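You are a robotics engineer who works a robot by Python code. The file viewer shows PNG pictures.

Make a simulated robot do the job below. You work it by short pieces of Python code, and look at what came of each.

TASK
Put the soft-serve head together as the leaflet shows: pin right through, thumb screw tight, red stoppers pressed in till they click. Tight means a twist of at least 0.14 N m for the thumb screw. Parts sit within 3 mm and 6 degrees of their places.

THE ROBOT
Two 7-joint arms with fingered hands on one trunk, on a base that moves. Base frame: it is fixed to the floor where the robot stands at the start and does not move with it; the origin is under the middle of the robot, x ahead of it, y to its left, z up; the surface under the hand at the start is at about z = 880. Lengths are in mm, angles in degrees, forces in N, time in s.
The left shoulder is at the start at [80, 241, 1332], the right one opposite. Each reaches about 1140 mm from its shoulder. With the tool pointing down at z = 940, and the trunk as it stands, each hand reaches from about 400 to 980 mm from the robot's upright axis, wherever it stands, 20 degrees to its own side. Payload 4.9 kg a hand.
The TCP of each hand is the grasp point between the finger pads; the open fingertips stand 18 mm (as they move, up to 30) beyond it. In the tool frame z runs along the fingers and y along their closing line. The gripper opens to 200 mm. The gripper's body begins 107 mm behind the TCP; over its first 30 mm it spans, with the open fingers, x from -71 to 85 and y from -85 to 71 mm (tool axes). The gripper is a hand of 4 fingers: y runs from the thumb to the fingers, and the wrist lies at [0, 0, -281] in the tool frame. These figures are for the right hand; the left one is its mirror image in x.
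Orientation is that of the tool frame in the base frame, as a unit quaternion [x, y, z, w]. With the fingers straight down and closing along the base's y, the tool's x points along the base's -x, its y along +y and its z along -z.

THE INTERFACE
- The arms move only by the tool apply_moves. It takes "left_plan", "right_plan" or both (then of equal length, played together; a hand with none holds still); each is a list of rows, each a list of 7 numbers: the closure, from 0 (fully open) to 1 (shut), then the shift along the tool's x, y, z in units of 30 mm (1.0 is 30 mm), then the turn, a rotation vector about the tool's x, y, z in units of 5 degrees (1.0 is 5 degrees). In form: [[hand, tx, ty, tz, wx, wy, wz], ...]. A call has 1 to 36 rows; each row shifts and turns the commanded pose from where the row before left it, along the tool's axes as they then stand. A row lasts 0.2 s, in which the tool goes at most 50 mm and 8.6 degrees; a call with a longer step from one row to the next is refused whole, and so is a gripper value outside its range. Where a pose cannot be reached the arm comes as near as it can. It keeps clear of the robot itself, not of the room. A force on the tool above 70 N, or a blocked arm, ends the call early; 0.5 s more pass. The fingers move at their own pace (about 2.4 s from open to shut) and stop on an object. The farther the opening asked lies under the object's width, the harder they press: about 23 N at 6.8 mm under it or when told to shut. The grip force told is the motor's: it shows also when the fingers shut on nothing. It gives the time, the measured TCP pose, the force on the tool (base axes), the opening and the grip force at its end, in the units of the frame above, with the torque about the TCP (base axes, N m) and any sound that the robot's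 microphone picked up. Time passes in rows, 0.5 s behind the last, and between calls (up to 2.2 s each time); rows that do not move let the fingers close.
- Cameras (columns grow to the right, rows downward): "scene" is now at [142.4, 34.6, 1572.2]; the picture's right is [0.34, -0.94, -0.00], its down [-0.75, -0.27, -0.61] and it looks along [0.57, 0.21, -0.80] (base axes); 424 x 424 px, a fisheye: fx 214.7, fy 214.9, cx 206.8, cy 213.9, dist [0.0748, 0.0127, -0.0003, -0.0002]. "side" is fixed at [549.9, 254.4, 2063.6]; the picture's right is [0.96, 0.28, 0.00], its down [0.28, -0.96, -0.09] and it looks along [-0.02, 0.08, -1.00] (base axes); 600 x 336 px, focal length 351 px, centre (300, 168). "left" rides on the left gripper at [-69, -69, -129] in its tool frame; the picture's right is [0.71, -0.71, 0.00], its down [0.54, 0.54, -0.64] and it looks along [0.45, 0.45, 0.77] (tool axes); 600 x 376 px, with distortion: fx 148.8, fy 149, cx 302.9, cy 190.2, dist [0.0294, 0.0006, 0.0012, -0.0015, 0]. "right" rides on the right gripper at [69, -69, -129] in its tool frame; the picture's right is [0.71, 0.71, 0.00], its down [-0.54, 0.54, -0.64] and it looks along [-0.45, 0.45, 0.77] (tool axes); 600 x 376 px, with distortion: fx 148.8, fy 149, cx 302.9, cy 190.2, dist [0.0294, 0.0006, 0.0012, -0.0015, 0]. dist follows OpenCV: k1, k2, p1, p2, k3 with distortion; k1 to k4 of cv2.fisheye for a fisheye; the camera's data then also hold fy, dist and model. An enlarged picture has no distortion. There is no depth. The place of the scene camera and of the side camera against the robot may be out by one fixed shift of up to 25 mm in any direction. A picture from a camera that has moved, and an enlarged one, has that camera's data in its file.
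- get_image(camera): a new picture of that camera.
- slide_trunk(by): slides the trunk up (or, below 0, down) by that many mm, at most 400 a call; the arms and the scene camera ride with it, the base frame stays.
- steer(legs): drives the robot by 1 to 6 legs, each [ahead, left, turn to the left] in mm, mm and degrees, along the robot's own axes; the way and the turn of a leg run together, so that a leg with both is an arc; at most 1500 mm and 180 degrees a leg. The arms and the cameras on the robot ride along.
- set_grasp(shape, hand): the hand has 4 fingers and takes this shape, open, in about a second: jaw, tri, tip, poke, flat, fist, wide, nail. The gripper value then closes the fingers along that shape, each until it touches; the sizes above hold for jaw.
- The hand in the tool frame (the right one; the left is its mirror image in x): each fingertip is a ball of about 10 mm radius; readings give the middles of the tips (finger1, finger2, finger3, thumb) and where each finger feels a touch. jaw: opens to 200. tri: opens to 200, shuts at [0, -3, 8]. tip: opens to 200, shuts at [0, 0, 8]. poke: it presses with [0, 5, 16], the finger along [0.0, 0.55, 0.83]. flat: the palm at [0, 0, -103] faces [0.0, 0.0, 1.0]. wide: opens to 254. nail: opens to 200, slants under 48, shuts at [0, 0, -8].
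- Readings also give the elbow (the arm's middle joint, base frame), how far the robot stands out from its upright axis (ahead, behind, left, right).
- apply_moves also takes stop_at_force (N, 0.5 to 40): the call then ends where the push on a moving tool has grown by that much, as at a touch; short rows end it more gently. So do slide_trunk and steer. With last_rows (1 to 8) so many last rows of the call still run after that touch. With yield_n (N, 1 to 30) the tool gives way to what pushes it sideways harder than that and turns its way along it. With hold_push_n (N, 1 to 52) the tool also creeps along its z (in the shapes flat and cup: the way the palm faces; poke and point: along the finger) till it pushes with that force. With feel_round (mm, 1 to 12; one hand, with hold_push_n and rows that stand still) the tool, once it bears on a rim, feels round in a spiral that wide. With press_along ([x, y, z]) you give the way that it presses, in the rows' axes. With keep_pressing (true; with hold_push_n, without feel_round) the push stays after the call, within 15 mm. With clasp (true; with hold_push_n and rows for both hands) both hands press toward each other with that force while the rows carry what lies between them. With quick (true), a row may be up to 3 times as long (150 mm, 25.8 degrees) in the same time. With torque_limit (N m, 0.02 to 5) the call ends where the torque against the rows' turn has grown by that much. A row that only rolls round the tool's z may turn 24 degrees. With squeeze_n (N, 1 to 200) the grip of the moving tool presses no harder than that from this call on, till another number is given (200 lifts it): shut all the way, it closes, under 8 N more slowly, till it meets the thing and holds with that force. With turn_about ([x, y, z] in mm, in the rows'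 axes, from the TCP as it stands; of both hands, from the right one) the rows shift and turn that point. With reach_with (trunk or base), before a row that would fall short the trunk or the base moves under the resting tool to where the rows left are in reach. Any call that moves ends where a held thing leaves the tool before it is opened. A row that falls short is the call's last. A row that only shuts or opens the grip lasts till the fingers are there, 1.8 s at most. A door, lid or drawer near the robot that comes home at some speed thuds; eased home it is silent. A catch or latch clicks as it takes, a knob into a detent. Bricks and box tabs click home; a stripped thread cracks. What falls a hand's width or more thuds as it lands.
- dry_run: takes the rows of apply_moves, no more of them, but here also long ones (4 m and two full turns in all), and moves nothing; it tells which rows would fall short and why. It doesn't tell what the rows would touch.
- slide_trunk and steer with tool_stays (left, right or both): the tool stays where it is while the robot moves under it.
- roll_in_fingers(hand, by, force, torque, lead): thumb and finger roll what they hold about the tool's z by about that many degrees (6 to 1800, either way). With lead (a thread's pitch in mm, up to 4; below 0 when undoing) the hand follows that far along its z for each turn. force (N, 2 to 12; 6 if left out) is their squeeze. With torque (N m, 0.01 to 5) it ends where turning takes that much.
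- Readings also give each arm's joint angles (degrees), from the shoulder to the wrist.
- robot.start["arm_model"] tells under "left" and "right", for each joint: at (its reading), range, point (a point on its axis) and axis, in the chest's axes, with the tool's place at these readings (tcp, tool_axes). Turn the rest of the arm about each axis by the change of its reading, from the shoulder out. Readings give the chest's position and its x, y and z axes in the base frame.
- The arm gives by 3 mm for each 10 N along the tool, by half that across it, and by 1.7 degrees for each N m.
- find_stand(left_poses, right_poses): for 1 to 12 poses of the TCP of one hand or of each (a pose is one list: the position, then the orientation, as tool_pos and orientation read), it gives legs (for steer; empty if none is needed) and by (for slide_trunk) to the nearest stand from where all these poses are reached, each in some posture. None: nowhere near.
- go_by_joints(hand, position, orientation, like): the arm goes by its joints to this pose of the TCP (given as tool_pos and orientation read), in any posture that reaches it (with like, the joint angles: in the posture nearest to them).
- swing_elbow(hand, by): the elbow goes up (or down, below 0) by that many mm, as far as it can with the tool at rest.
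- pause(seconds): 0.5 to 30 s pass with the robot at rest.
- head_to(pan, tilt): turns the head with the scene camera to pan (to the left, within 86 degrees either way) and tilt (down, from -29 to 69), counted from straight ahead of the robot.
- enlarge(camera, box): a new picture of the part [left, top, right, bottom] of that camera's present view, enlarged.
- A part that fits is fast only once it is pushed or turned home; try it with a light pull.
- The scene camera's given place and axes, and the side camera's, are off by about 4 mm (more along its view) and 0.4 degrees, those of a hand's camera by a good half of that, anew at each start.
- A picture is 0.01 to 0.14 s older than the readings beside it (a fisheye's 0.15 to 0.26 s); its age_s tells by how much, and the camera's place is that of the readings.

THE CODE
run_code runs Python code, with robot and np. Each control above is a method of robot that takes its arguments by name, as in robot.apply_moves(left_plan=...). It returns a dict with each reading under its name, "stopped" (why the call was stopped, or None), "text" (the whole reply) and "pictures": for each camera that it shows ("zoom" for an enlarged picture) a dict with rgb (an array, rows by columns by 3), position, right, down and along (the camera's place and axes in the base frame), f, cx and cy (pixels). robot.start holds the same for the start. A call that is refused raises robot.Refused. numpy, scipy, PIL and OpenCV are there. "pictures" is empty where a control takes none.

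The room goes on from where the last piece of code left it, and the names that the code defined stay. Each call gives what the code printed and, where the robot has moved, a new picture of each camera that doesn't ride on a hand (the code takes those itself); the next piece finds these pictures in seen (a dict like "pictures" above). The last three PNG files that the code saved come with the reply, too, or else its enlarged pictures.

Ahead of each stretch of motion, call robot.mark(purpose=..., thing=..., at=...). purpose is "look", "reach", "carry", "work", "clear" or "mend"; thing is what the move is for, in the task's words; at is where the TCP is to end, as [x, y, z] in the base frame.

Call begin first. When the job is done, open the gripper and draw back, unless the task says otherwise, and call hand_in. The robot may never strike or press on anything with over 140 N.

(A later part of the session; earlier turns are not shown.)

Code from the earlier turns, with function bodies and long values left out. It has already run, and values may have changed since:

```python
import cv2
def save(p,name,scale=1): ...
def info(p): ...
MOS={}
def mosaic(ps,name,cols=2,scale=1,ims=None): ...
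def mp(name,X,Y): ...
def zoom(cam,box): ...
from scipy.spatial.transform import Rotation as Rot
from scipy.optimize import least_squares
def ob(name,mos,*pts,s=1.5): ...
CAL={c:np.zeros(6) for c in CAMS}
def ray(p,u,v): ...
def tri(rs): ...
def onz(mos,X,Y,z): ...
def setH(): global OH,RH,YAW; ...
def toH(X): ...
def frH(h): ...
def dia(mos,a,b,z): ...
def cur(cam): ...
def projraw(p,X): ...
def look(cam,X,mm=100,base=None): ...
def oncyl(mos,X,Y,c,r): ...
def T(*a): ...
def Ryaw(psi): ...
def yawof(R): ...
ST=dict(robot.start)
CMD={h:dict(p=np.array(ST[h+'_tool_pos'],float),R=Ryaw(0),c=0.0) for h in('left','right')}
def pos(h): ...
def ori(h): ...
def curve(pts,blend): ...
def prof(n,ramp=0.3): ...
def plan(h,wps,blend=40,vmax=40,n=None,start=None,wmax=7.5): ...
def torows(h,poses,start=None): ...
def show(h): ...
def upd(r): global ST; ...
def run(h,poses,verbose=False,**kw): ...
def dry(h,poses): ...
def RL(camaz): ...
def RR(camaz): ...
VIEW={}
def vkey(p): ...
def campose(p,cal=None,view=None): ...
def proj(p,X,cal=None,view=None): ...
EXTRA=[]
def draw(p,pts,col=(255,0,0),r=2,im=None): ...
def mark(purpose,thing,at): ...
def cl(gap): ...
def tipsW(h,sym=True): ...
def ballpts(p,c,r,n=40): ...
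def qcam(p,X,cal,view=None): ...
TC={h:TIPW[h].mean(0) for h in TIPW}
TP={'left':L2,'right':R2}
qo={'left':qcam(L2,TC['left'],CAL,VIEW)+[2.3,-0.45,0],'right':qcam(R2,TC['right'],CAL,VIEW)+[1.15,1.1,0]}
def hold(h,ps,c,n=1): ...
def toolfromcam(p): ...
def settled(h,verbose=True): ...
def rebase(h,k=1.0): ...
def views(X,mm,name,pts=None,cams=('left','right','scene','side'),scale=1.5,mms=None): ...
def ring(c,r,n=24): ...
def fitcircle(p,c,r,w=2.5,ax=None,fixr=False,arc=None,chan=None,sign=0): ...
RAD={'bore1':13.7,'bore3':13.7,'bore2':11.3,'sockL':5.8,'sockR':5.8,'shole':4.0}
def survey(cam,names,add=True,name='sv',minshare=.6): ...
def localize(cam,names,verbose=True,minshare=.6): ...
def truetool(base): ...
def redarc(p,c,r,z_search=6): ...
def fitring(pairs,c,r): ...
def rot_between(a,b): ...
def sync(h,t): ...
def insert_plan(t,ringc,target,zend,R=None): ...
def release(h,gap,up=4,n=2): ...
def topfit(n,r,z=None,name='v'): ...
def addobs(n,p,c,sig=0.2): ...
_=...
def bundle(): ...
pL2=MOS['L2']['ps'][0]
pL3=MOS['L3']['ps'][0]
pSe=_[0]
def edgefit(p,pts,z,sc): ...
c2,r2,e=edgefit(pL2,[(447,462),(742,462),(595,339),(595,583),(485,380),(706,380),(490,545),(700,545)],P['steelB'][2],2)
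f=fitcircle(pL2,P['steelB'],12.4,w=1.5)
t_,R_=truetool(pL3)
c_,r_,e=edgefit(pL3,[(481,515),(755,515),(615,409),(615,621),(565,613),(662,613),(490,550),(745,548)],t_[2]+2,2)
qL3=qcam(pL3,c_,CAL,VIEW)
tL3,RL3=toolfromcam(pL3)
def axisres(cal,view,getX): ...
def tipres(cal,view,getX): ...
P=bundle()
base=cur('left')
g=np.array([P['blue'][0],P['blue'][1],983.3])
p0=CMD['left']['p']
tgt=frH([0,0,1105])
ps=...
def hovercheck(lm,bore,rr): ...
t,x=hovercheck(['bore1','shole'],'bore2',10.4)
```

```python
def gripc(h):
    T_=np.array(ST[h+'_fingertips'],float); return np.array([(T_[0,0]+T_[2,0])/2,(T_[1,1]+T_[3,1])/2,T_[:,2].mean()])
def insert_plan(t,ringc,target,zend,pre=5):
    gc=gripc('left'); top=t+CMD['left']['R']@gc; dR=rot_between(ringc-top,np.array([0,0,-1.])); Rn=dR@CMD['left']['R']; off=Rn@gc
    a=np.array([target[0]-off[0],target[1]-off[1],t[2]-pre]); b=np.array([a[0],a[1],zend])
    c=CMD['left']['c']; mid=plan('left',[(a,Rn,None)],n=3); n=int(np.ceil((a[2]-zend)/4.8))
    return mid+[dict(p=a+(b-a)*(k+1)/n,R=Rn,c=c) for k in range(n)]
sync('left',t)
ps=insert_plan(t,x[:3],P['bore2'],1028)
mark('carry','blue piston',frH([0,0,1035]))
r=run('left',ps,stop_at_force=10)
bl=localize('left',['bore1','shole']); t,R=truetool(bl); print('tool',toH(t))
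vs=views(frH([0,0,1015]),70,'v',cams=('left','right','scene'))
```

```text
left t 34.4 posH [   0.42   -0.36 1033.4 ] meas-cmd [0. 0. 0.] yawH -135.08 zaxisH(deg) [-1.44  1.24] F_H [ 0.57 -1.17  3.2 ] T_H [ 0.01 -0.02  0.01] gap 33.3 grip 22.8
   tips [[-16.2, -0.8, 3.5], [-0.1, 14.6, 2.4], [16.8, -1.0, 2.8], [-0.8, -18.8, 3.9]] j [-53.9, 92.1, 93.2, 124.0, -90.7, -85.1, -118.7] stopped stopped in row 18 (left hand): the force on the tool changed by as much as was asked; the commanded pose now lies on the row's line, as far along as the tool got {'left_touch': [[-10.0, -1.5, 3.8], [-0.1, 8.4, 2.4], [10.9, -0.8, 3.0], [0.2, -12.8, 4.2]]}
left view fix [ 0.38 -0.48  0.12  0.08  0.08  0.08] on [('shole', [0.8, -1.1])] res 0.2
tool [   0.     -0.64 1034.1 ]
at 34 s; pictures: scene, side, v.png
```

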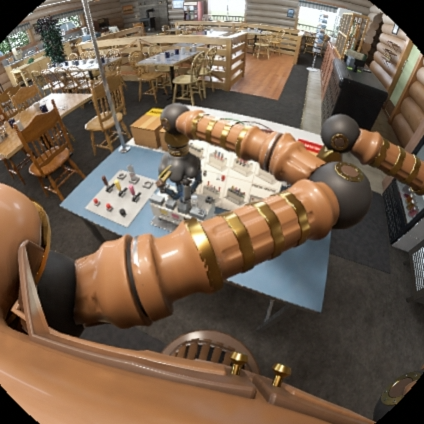

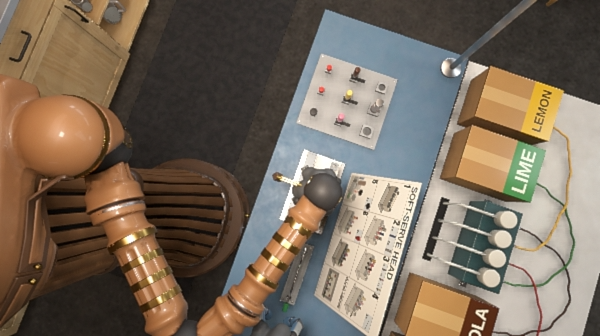

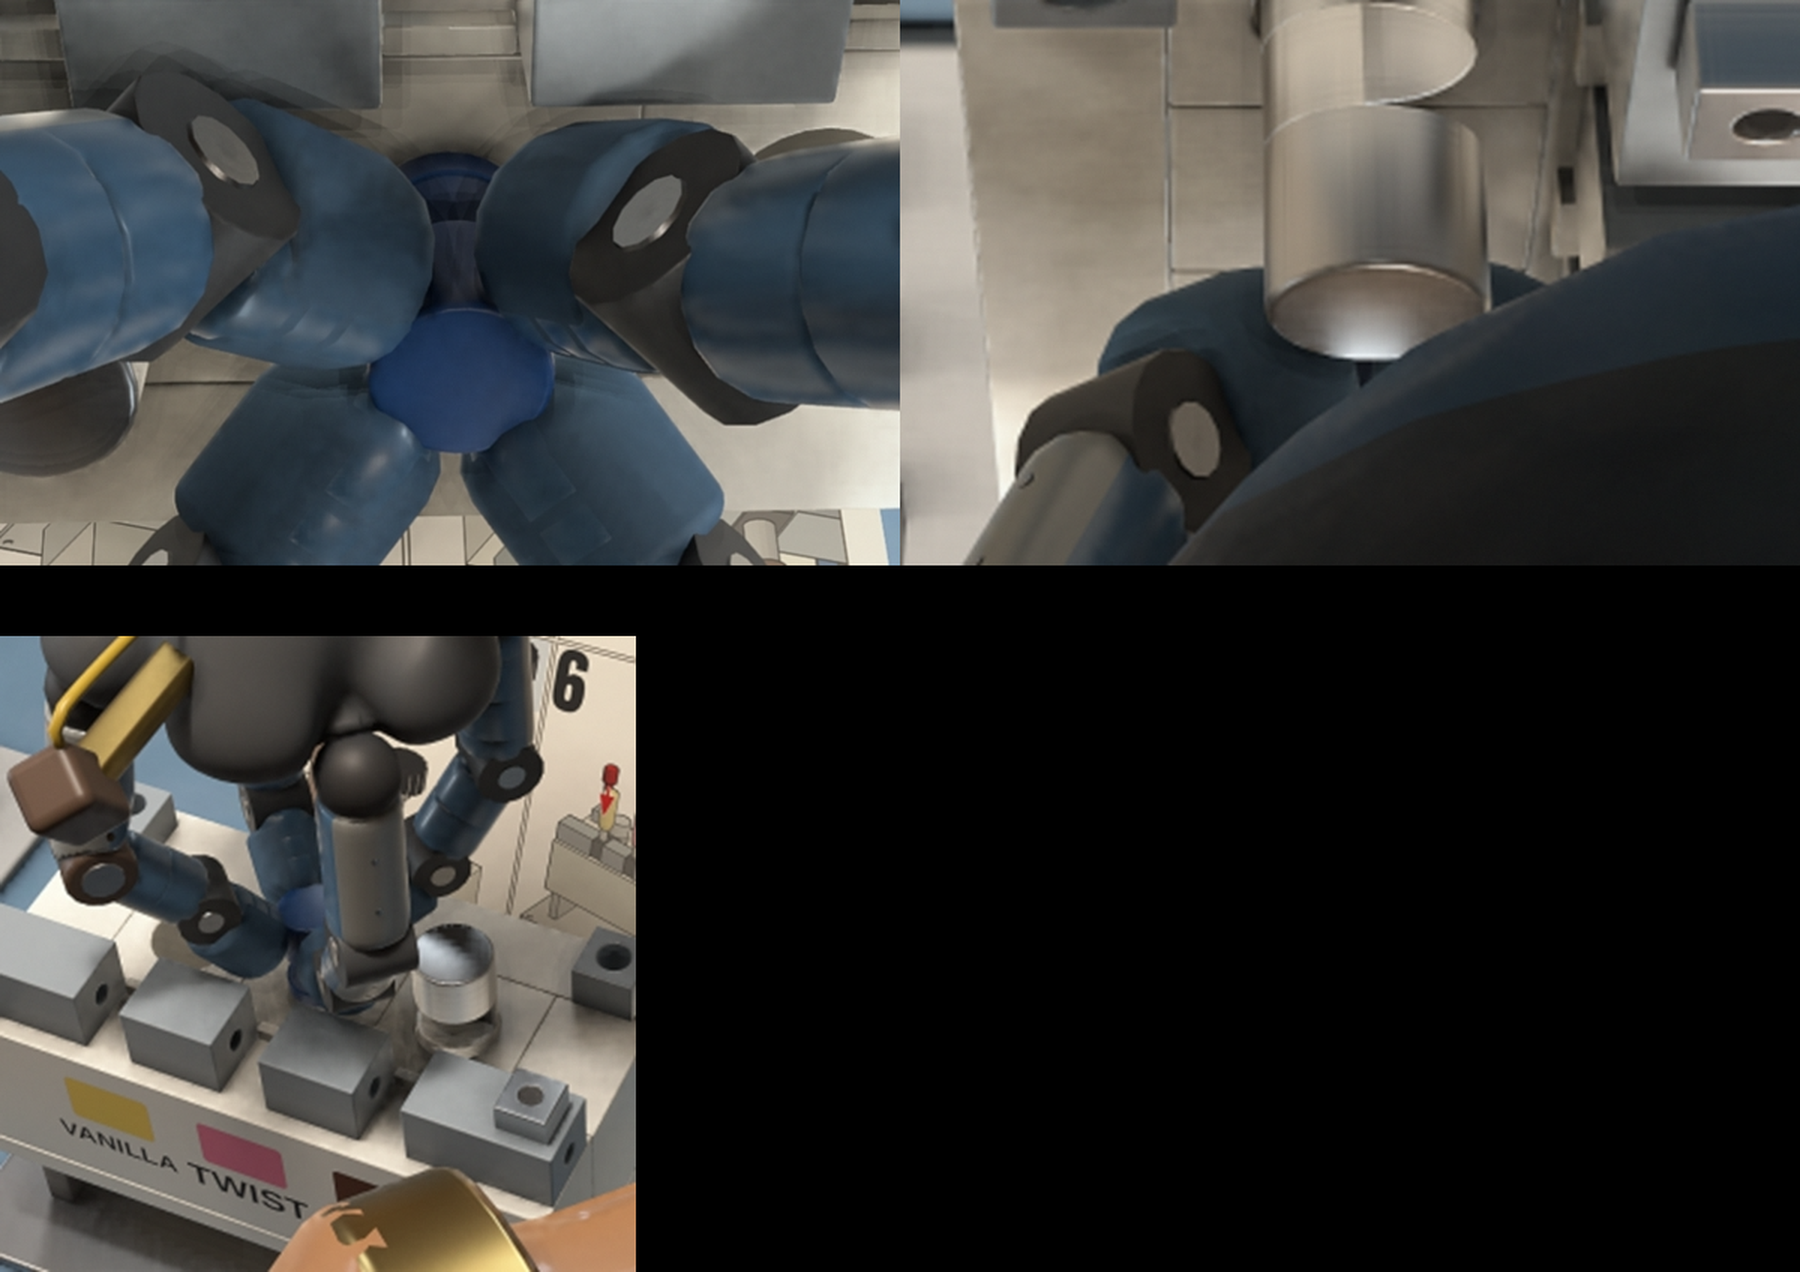

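```python
sync('left',t)
mark('clear','blue piston',t+[0,0,20])
ps=release('left',32,5,3); ps+=plan('left',[(ps[-1]['p']+[0,0,14],None,cl(42))],n=2,start=ps[-1]); run('left',ps)
g=np.array([P['steelA'][0],P['steelA'][1],984.0]); p0=CMD['left']['p']
mark('reach','steel piston',g)
ps=plan('left',[(p0+[0,0,45],RL(182),cl(46)),(g+[0,0,90],RL(225),cl(46)),(g+[0,0,10],RL(225),cl(46))],blend=[45,70],vmax=38)
print(len(ps)); run('left',ps)
c,t=topfit('steelA',12.4)
```

```text
left t 35.9 posH [  -0.68   -0.32 1051.3 ] meas-cmd [-0.69  0.31 -1.8 ] yawH -135.08 zaxisH(deg) [-1.48  1.34] F_H [ 0.12 -0.39  0.6 ] T_H [-0.01  0.01 -0.02] gap 38.5 grip 0.0
   tips [[-22.9, -1.4, 5.5], [-0.2, 21.6, 5.7], [22.4, -0.7, 4.5], [-0.7, -25.1, 6.2]] j [-54.0, 93.0, 91.1, 124.1, -92.7, -86.2, -118.6] stopped None {}
15
left t 39.8 posH [105.83 330.87 994.6 ] meas-cmd [0.69 0.76 0.6 ] yawH -89.96 zaxisH(deg) [-0.08  0.08] F_H [-0.28 -0.32  0.6 ] T_H [ 0.   -0.01 -0.03] gap 46.2 grip 0.1
   tips [[-32.7, -0.6, 8.1], [-0.6, 32.7, 7.1], [33.1, -0.1, 8.9], [0.1, -31.8, 8.2]] j [-8.0, 88.2, 94.5, 82.9, -87.9, -85.0, -78.6] stopped None {}
steelA seen off [-0.3   0.59  0.  ] r 12.29 share 0.78 part-tool [  0.66  -0.14 -11.  ]
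at 40 s; pictures: scene, side, v.png
```

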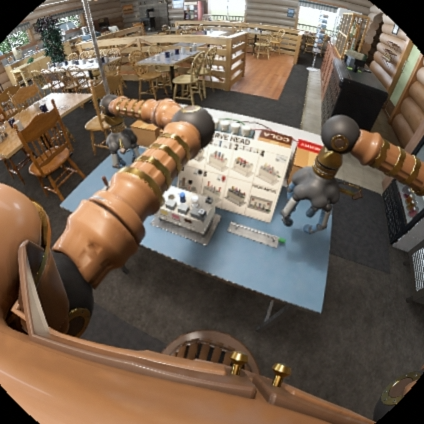

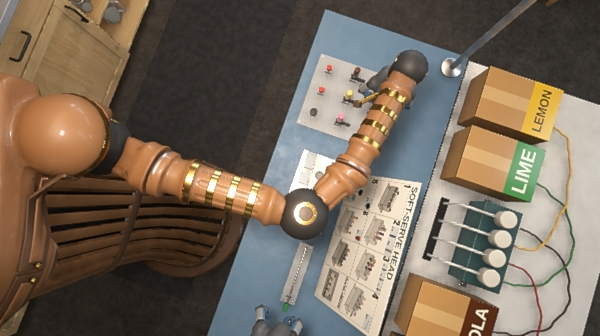

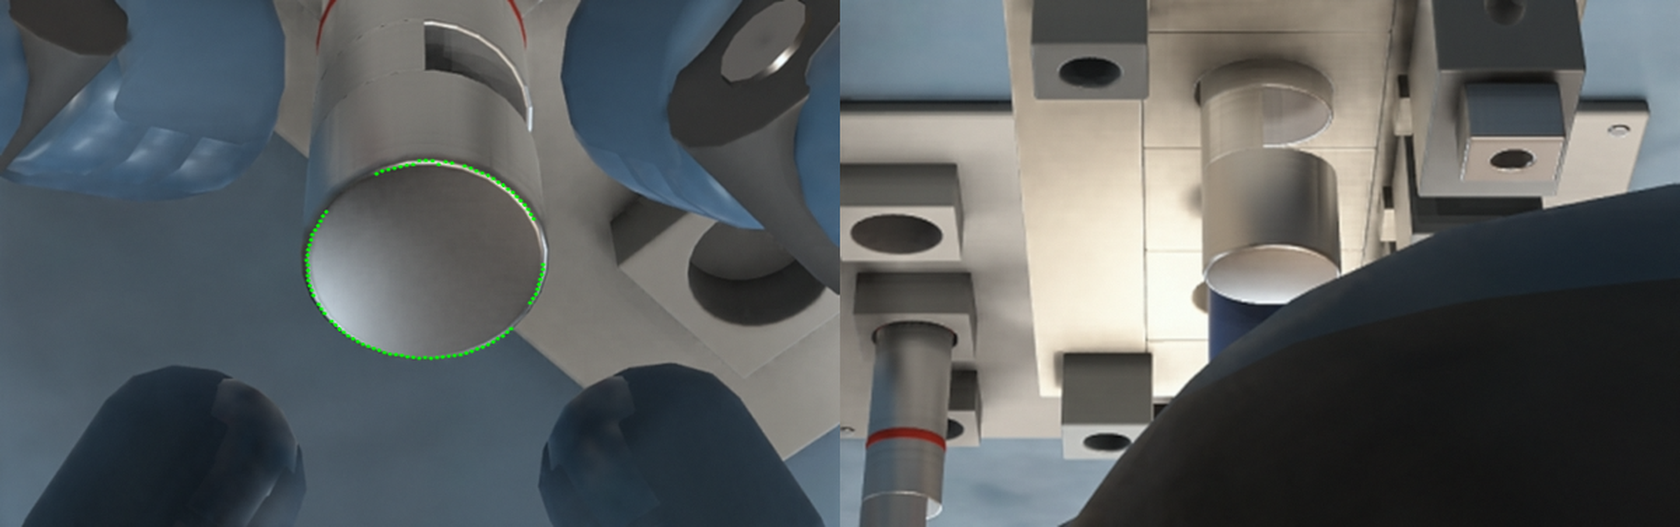

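```python
addobs('steelA',MOS['v']['ps'][0],c,0.25)
sync('left',t); g=np.array([c[0],c[1],984.0])
mark('reach','steel piston',g)
ps=plan('left',[(g,None,cl(38))],n=3); ps=hold('left',ps,cl(15),2); run('left',ps)
p,t,R=settled('left'); rebase('left',0.5)
p0=CMD['left']['p']; tgt=frH([0,48,1106])
mark('carry','steel piston',tgt)
ps=plan('left',[(p0+[0,0,30],None,None),(p0+[0,0,158],RL(238),None),(frH([0,48,1142]),RL(270),None),(tgt,RL(270),None)],blend=[10,70,30],vmax=34)
print(len(ps)); run('left',ps)
t,x=hovercheck(['sockR','shole','sockL'],'bore1',12.8)
```

```text
left t 41.4 posH [106.53 330.81 983.6 ] meas-cmd [ 1.69  0.11 -0.4 ] yawH -89.96 zaxisH(deg) [-0.08  0.08] F_H [-1.5  -0.09 -0.1 ] T_H [-0.01  0.04 -0.01] gap 37.5 grip 23.1
   tips [[-18.9, -0.7, 2.5], [0.2, 18.1, 3.1], [19.0, -0.9, 2.6], [-0.2, -21.0, 3.6]] j [-7.9, 87.5, 94.8, 82.5, -87.2, -84.6, -78.3] stopped None {'left_mean force': [-0.59, 0.01, 0.1], 'left_touch': [[-12.8, -0.6, 2.5], [0.4, 11.2, 3.4], [12.3, -0.8, 3.4], [0.0, -13.8, 4.5]], 'right_mean force': [-0.01, 0.15, 0.04]}
settled left [106.43 330.32 983.02] vs cmd [ 1.58 -0.38 -0.98] yaw -90.06 tilt [-0.15  0.06]
18
left t 46.1 posH [   1.5   48.3 1105.8] meas-cmd [ 1.5  0.3 -0.2] yawH -45.33 zaxisH(deg) [-0.17  0.19] F_H [ 0.52 -0.27 -1.7 ] T_H [ 0.   -0.01  0.03] gap 37.3 grip 23.2
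   tips [[-19.0, 0.2, 3.7], [0.2, 18.1, 3.1], [20.7, -1.5, 3.1], [-0.2, -21.0, 3.6]] j [-47.1, 92.8, 83.9, 122.9, -95.0, -93.3, -34.9] stopped None {'left_touch': [[-12.7, -0.8, 3.8], [0.3, 11.3, 2.9], [12.9, -0.9, 3.7], [0.0, -16.1, 3.8]]}
left view fix [-0.59 -0.14 -0.3   0.1  -0.13 -0.13] on [('sockR', [-1.4, 0.7])] res 0.2
right view fix [ 0.08 -0.05  0.04  0.05  0.08  0.06] on [('sockR', [0.5, 1.2]), ('shole', [0.3, 0.8])] res 0.3
scene no landmarks
tool [   0.95   46.55 1105.8 ] [-0.08  0.02] -45.34757088598931
right no ring
ring [   0.97   47.49 1020.98] 12.828806126391525 in tool [  0.02   0.94 -84.82]
at 46 s; pictures: scene, side, v.png
```

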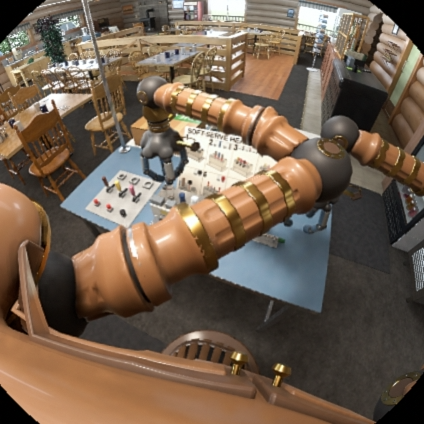

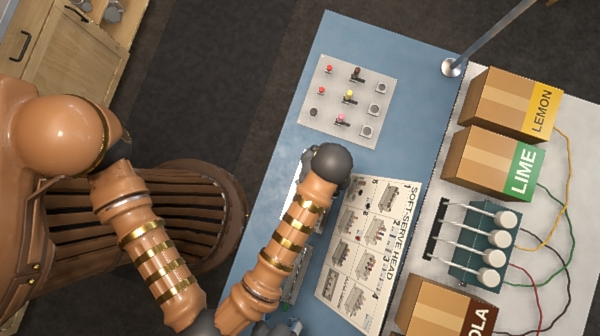

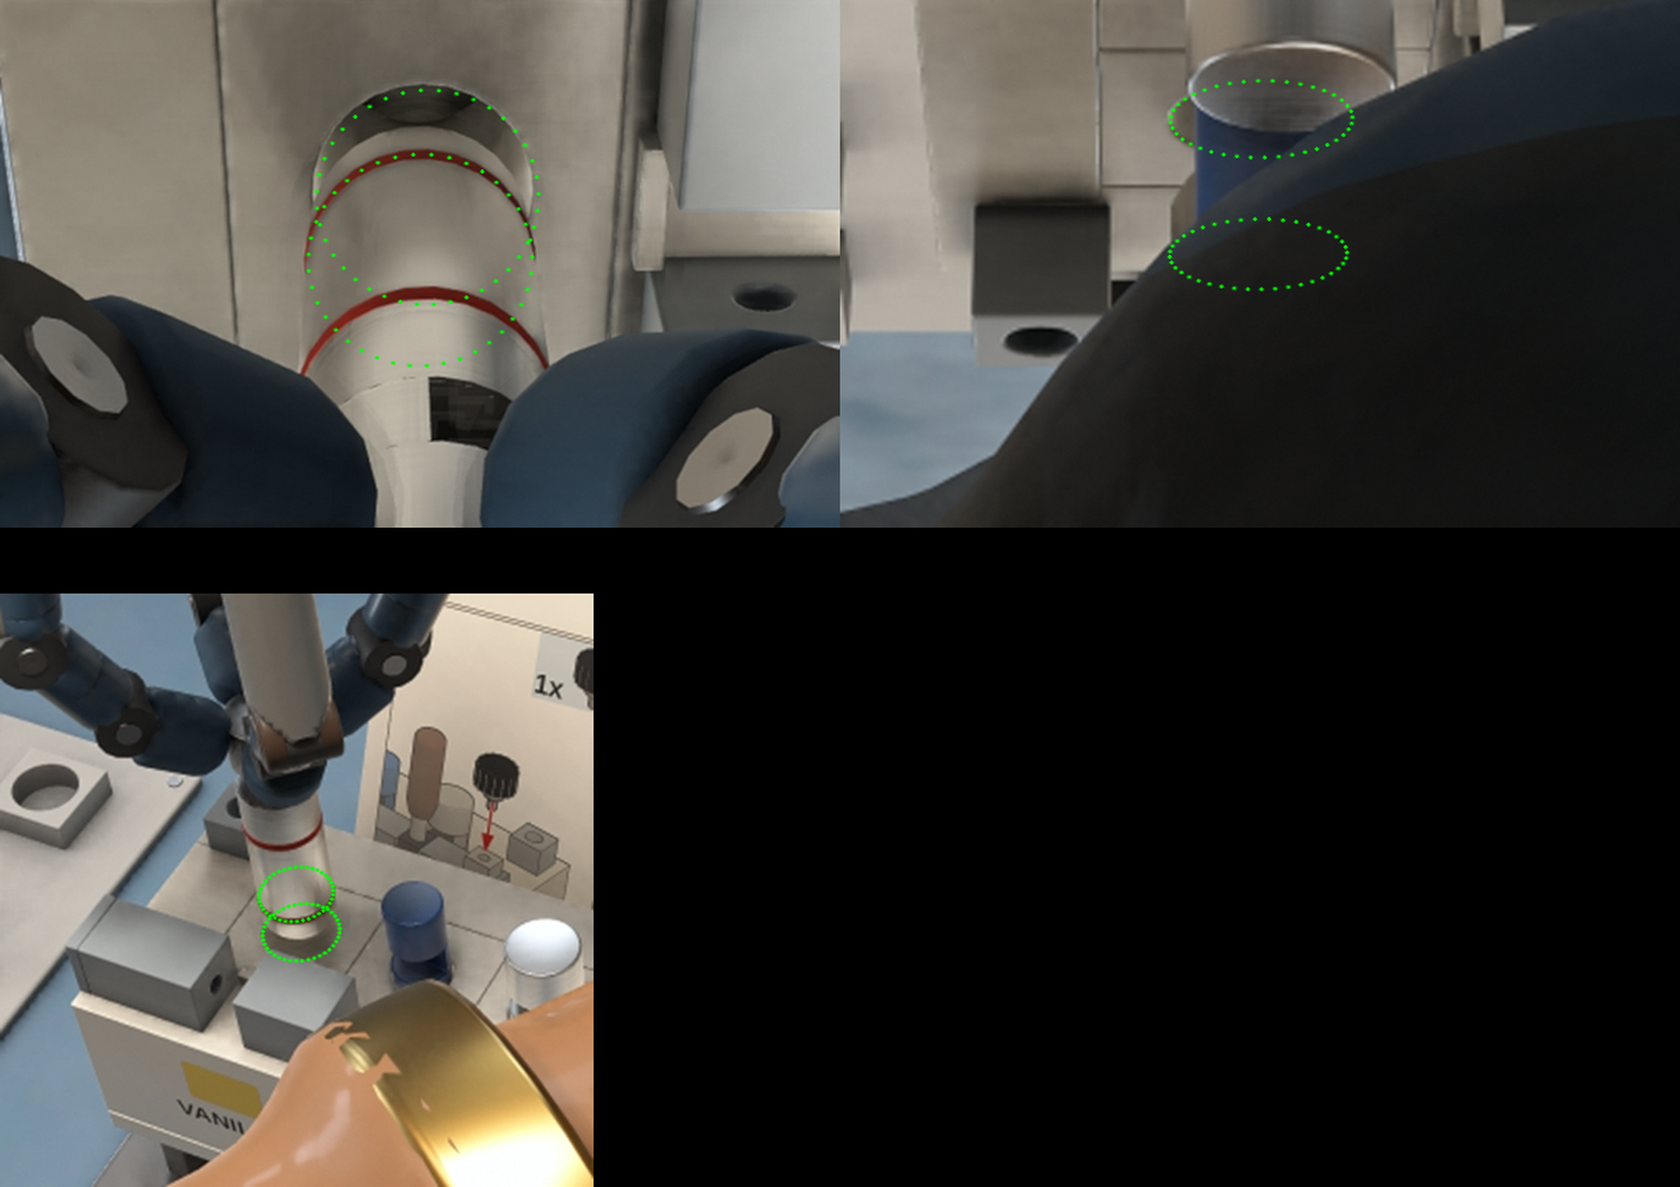

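```python
sync('left',t)
ps=insert_plan(t,x[:3],P['bore1']+RH@[0.3,-0.5,0],1031,pre=7)
mark('carry','steel piston',frH([0,48,1038]))
r=run('left',ps,stop_at_force=10)
bl=localize('left',['sockR','shole']); t,R=truetool(bl); print('tool',toH(t))
vs=views(frH([0,48,1015]),70,'v',cams=('left','scene'))
```

```text
left t 50.5 posH [   0.57   50.44 1036.5 ] meas-cmd [0. 0. 0.] yawH -44.98 zaxisH(deg) [-1.41 -0.81] F_H [1.2  0.07 1.7 ] T_H [ 0.03 -0.05 -0.02] gap 37.3 grip 23.0
   tips [[-19.3, -0.5, 2.9], [0.2, 18.1, 3.1], [19.3, -0.6, 4.2], [-0.2, -21.0, 3.6]] j [-46.2, 89.3, 90.3, 122.1, -89.5, -90.8, -34.4] stopped stopped in row 18 (left hand): the force on the tool changed by as much as was asked; the commanded pose now lies on the row's line, as far along as the tool got {'left_touch': [[-12.8, -1.0, 3.7], [-0.5, 11.2, 3.3], [13.4, -0.8, 3.9], [-0.3, -15.4, 4.0]]}
left no landmarks
tool [   1.04   49.19 1036.56]
at 50 s; pictures: scene, side, v.png
```

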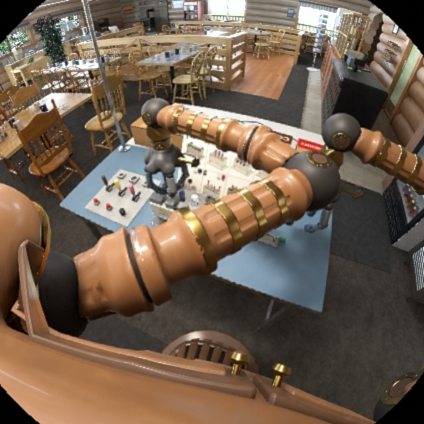

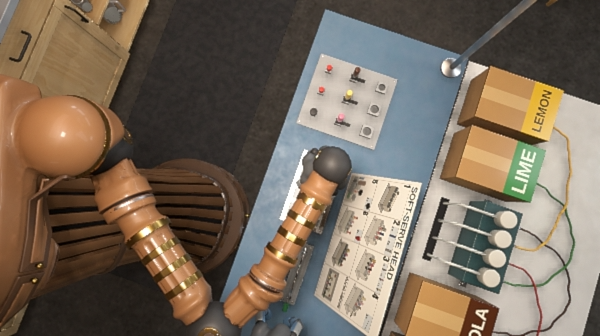

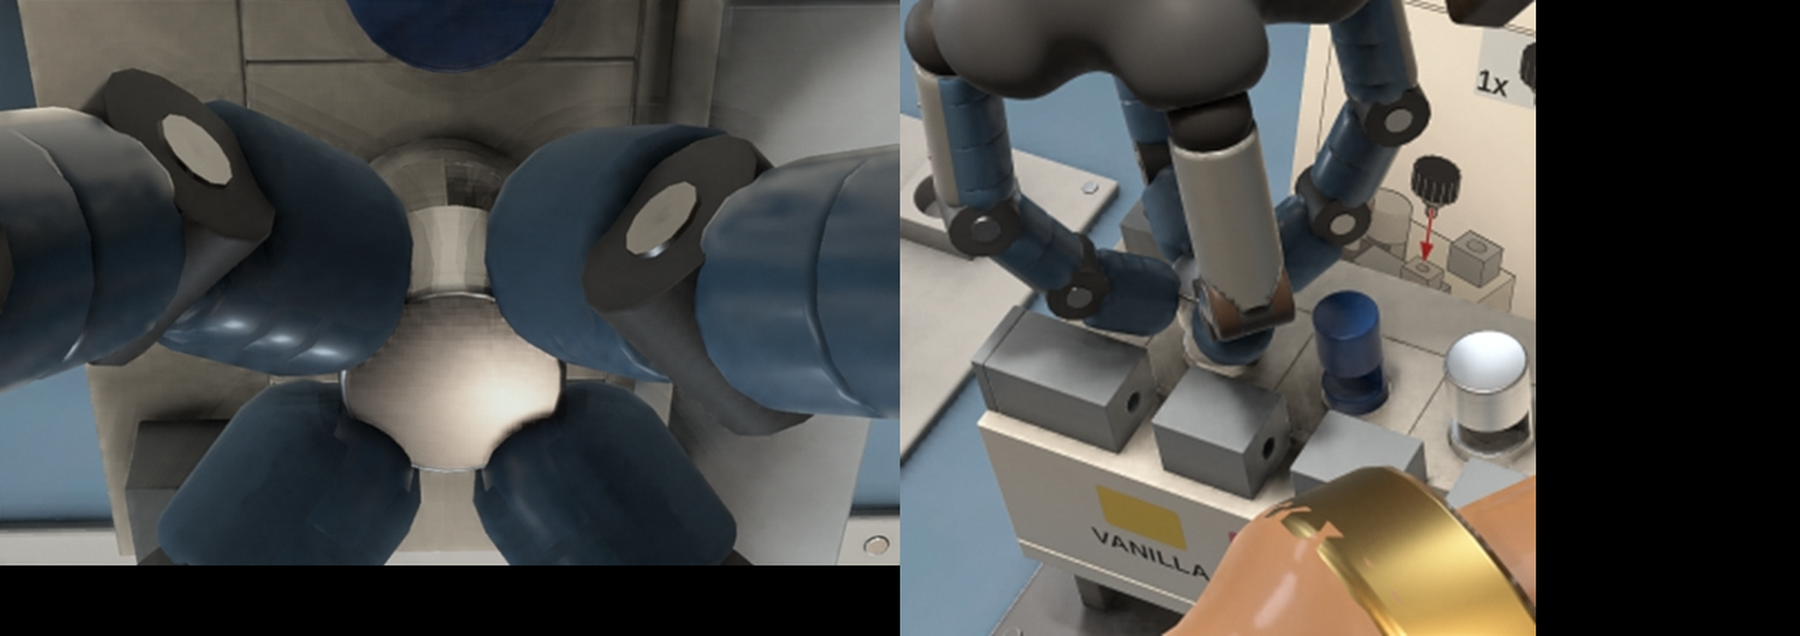

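```python
sync('left',t)
mark('clear','steel piston',t+[0,0,20])
ps=release('left',36,5,3); ps+=plan('left',[(ps[-1]['p']+[0,0,14],None,cl(44))],n=2,start=ps[-1]); run('left',ps)
g=np.array([P['brown'][0],P['brown'][1],975.0]); p0=CMD['left']['p']
mark('reach','brown handle',g)
ps=plan('left',[(p0+[0,0,35],RL(270),cl(42)),(g+[0,0,90],RL(270),cl(42)),(g+[0,0,16],RL(270),cl(42))],blend=[35,70],vmax=38)
print(len(ps)); run('left',ps)
base=cur('left'); t,R=toolfromcam(base); print(toH(t))
a=look('left',P['brown'],50,base); b=look('left',frH([20,410,900]),70,base); c_=look('left',frH([20,330,900]),70,base); d_=look('scene',frH([-20,0,1015]),120)
mosaic([a,b,c_,d_],'hb',2,1.5,ims=[draw(a,ring(P['brown']-[0,0,2],8.5),col=(0,255,0),r=.8),b['rgb'],c_['rgb'],d_['rgb']])
```

```text
left t 52.0 posH [   2.92   47.98 1055.7 ] meas-cmd [ 1.88 -1.21  0.14] yawH -44.98 zaxisH(deg) [-1.41 -0.81] F_H [ 0.6  -0.06 -0.4 ] T_H [0.02 0.01 0.01] gap 44.6 grip 0.1
   tips [[-27.6, -0.4, 7.0], [0.4, 28.8, 6.0], [28.9, 0.6, 6.0], [-0.3, -29.1, 7.7]] j [-46.2, 90.3, 88.4, 121.8, -91.4, -92.1, -34.1] stopped None {}
15
left t 56.0 posH [  9.08 408.7  989.8 ] meas-cmd [ 3.93 -1.53 -1.2 ] yawH -44.97 zaxisH(deg) [-0.13  0.3 ] F_H [-0.38 -0.32 -0.2 ] T_H [ 0.02 -0.03  0.01] gap 42.2 grip 0.0
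   tips [[-30.6, -1.3, 8.5], [0.5, 31.0, 7.8], [31.0, -0.2, 8.7], [0.1, -31.1, 7.8]] j [-0.4, 87.1, 92.7, 88.3, -86.2, -86.9, -46.6] stopped None {}
[  7.9  408.24 991.46]
at 56 s; pictures: scene, side, hb.png
```

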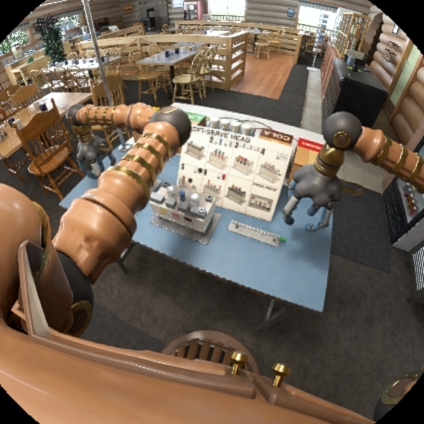

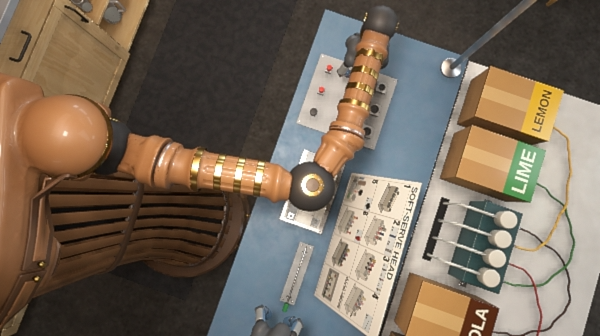

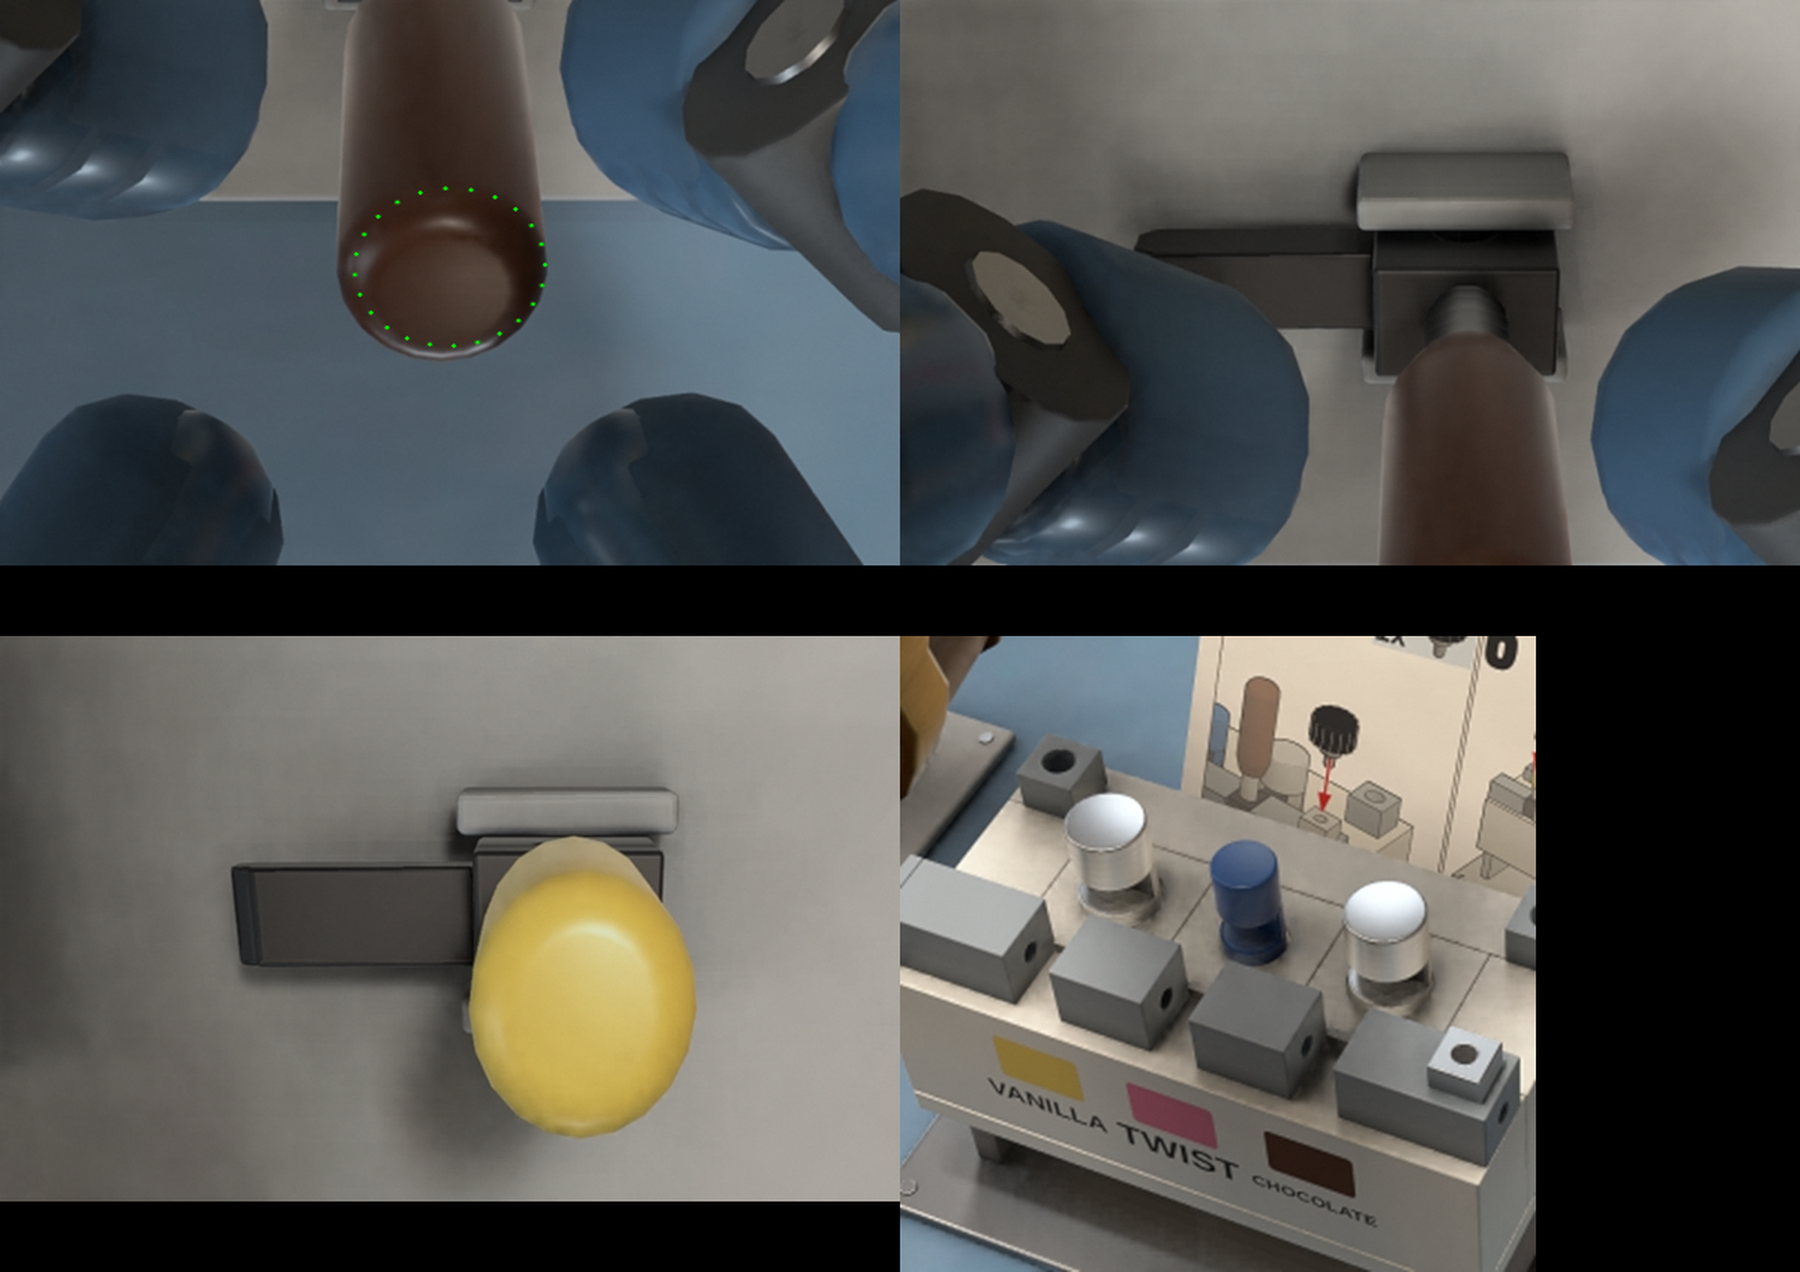

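```python
print('block',[toH(onz('hb',X,Y,911)) for X,Y in [(1373,268),(1559,268),(1553,375),(1375,375)]])
print('tongue',[toH(onz('hb',X,Y,z)) for X,Y,z in [(232,865,900),(472,864,902),(472,965,902),(240,966,900),(1371,254,902),(1370,327,902)]])
print('yellow block',[toH(onz('hb',X,Y,911)) for X,Y in [(474,850),(663,850)]])
print('top',toH(onz('hb',445,284,P['brown'][2])),toH(onz('hb',583,1010,P['yellow'][2])),toH(P['yellow']))
print('grip width',np.linalg.norm(onz('hb',338,268,974)-onz('hb',548,268,974)))
print('block FR top',T(('sideN',1167,787),('sceneT',412,614),('hb',663,850)))
print('block BR top',T(('sideN',1315,833),('sceneT',457,566),('hb',474,850)))
print('tongue R top',T(('sideN',1492,897),('sceneT',517,530),('hb',249,867)))
```

```text
block [array([ 16.73, 403.4 , 911.  ]), array([ -5.03, 403.46, 911.  ]), array([ -4.88, 417.11, 911.  ]), array([ 16.79, 417.05, 911.  ])]
tongue [array([ 46.1 , 325.11, 900.  ]), array([ 17.05, 324.96, 902.  ]), array([ 17.34, 335.05, 902.  ]), array([ 46.47, 335.29, 900.  ]), array([ 17.22, 405.58, 902.  ]), array([ 17.56, 415.07, 902.  ])]
yellow block [array([ 16.5 , 323.12, 911.  ]), array([ -5.07, 323.18, 911.  ])]
top [  5.58 410.44 978.04] [  5.77 329.93 978.05] [  5.36 330.51 978.05]
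grip width 19.023623361247466
block FR top [ -5.81 323.54 910.07   0.88]
block BR top [ 16.08 323.29 911.31   0.32]
tongue R top [ 43.59 325.26 901.38   0.7 ]
at 56 s; pictures: none, as the robot has not moved
```

```python
sync('left',t); g=frH([5.6,410.3,975.5])
mark('reach','brown handle',g)
ps=plan('left',[(g+[0,0,6],None,cl(36)),(g,None,cl(32))],blend=5,n=4); ps=hold('left',ps,cl(9),2); run('left',ps)
p,t,R=settled('left'); rebase('left',0.5)
p0=CMD['left']['p']; tgt=frH([-60,-48,1119])
mark('carry','brown handle',tgt)
ps=plan('left',[(p0+[0,0,30],None,None),(frH([-5,380,1130]),None,None),(frH([-60,-48,1135]),None,None),(tgt,None,None)],blend=[10,90,14],vmax=38)
print(len(ps)); run('left',ps)
RAD.update(pist1=12.3,pist2=10.1,pist3=12.3)
bl=localize('left',['sockR','shole']); br=localize('right',['sockR','shole']); bs=localize('scene',['shole','sockR','sockL'])
t,R=truetool(bl); print('tool',toH(t),np.degrees(R[:,2]@RH)[:2],yawof(R)-YAW)
def boxedges(lo,hi,n=8):
    lo=np.array(lo,float);hi=np.array(hi,float); E=[]
    for ax in range(3):
        o=[i for i in range(3) if i!=ax]
        for a in(lo,hi):
            for b in(lo,hi):
                q=np.zeros((2,3)); q[:,ax]=[lo[ax],hi[ax]]; q[:,o[0]]=a[o[0]]; q[:,o[1]]=b[o[1]]; E.append(q)
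    return E
HM=boxedges([-11,-7,0],[11,7,24])+boxedges([11,-5,9],[40.5,5,15])
def drawedges(p,E,col=(0,255,0),im=None,gain=1.0,up=1):
    if im is None:
        im=np.ascontiguousarray((255*(np.asarray(p['rgb'])/255.)**(1/gain)).astype(np.uint8))
        if up!=1: im=cv2.resize(im,None,fx=up,fy=up,interpolation=cv2.INTER_CUBIC)
    for e in E:
        uv=((proj(p,e)+.5)*up-.5)*16; cv2.line(im,tuple(int(round(a)) for a in uv[0]),tuple(int(round(a)) for a in uv[1]),col,1,cv2.LINE_AA,4)
    return im
def hpose(x): return frH(x[:3]),RH@Rot.from_rotvec(np.radians(x[3:])).as_matrix()
def hedges(x): o,R_=hpose(x); return [o+e@R_.T for e in HM]
def hviews(x,bases,name='hv',mm=60,edges=True):
    c0=frH(x[:3]+[12,0,14]); pp=[look(b['cam'],c0,mm,b) for b in bases]
    ims=[drawedges(p,hedges(x) if edges else [],gain=1.6,up=1.5) for p in pp]
    mosaic(pp,name,2,1,ims=ims); MOS[name].update(scale=1.5,w=MOS[name]['w']/1.5,h=MOS[name]['h']/1.5); return pp
hx=np.r_[toH(t)-[0,0,86],0,0,0]
pp=hviews(hx,[bl,br,bs],edges=False)
```

```text
left t 58.8 posH [  3.54 412.57 975.1 ] meas-cmd [-2.06  2.27 -0.4 ] yawH -44.97 zaxisH(deg) [-0.03  0.25] F_H [-0.48 -0.43  0.3 ] T_H [-0.03 -0.04 -0.04] gap 27.1 grip 22.8
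   tips [[-15.4, 0.0, 3.5], [-0.1, 14.6, 3.6], [16.2, -0.1, 3.9], [-0.7, -16.8, 5.2]] j [0.1, 85.9, 93.9, 87.9, -85.1, -85.7, -46.9] stopped None {'left_mean force': [0.22, -0.38, 0.0], 'left_touch': [[-9.5, 0.9, 4.1], [0.6, 7.3, 4.7], [9.5, 0.3, 3.6], [-0.3, -10.2, 4.8]], 'right_mean force': [0.15, 0.03, -0.24]}
settled left [  3.66 412.03 975.53] vs cmd [-1.94  1.73  0.03] yaw -44.98 tilt [-0.07  0.23]
21
left t 64.1 posH [ -61.47  -47.36 1118.2 ] meas-cmd [-1.47  0.64 -0.8 ] yawH -44.97 zaxisH(deg) [-0.13  0.3 ] F_H [0.08 0.31 0.3 ] T_H [ 0.01 -0.03 -0.02] gap 27.5 grip 22.9
   tips [[-15.4, 0.0, 3.5], [-0.1, 14.6, 3.6], [16.2, -0.1, 3.9], [-0.7, -16.8, 5.2]] j [-62.5, 90.7, 78.6, 134.4, -97.8, -97.2, -30.9] stopped None {'left_touch': [[-10.1, -0.7, 4.5], [0.0, 7.7, 3.7], [9.1, -0.3, 3.6], [-0.4, -10.1, 5.5]]}
left view fix [ 0.47 -0.26 -0.19  0.06  0.17 -0.07] on [('sockR', [1.0, 0.3]), ('shole', [1.0, 0.6])] res 0.5
right view fix [ 0.1  -0.18 -0.18  0.07  0.08  0.05] on [('sockR', [0.5, 1.6]), ('shole', [0.4, 1.3])] res 0.4
scene view fix [ 0.02 -0.03  0.02 -0.    0.    0.  ] on [('shole', [-0.0, 0.1]), ('sockR', [0.0, 0.1])] res 0.1
tool [ -62.25  -49.24 1118.15] [-0.12  0.14] -44.81659003587728
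at 64 s; pictures: scene, side, hv.png
```

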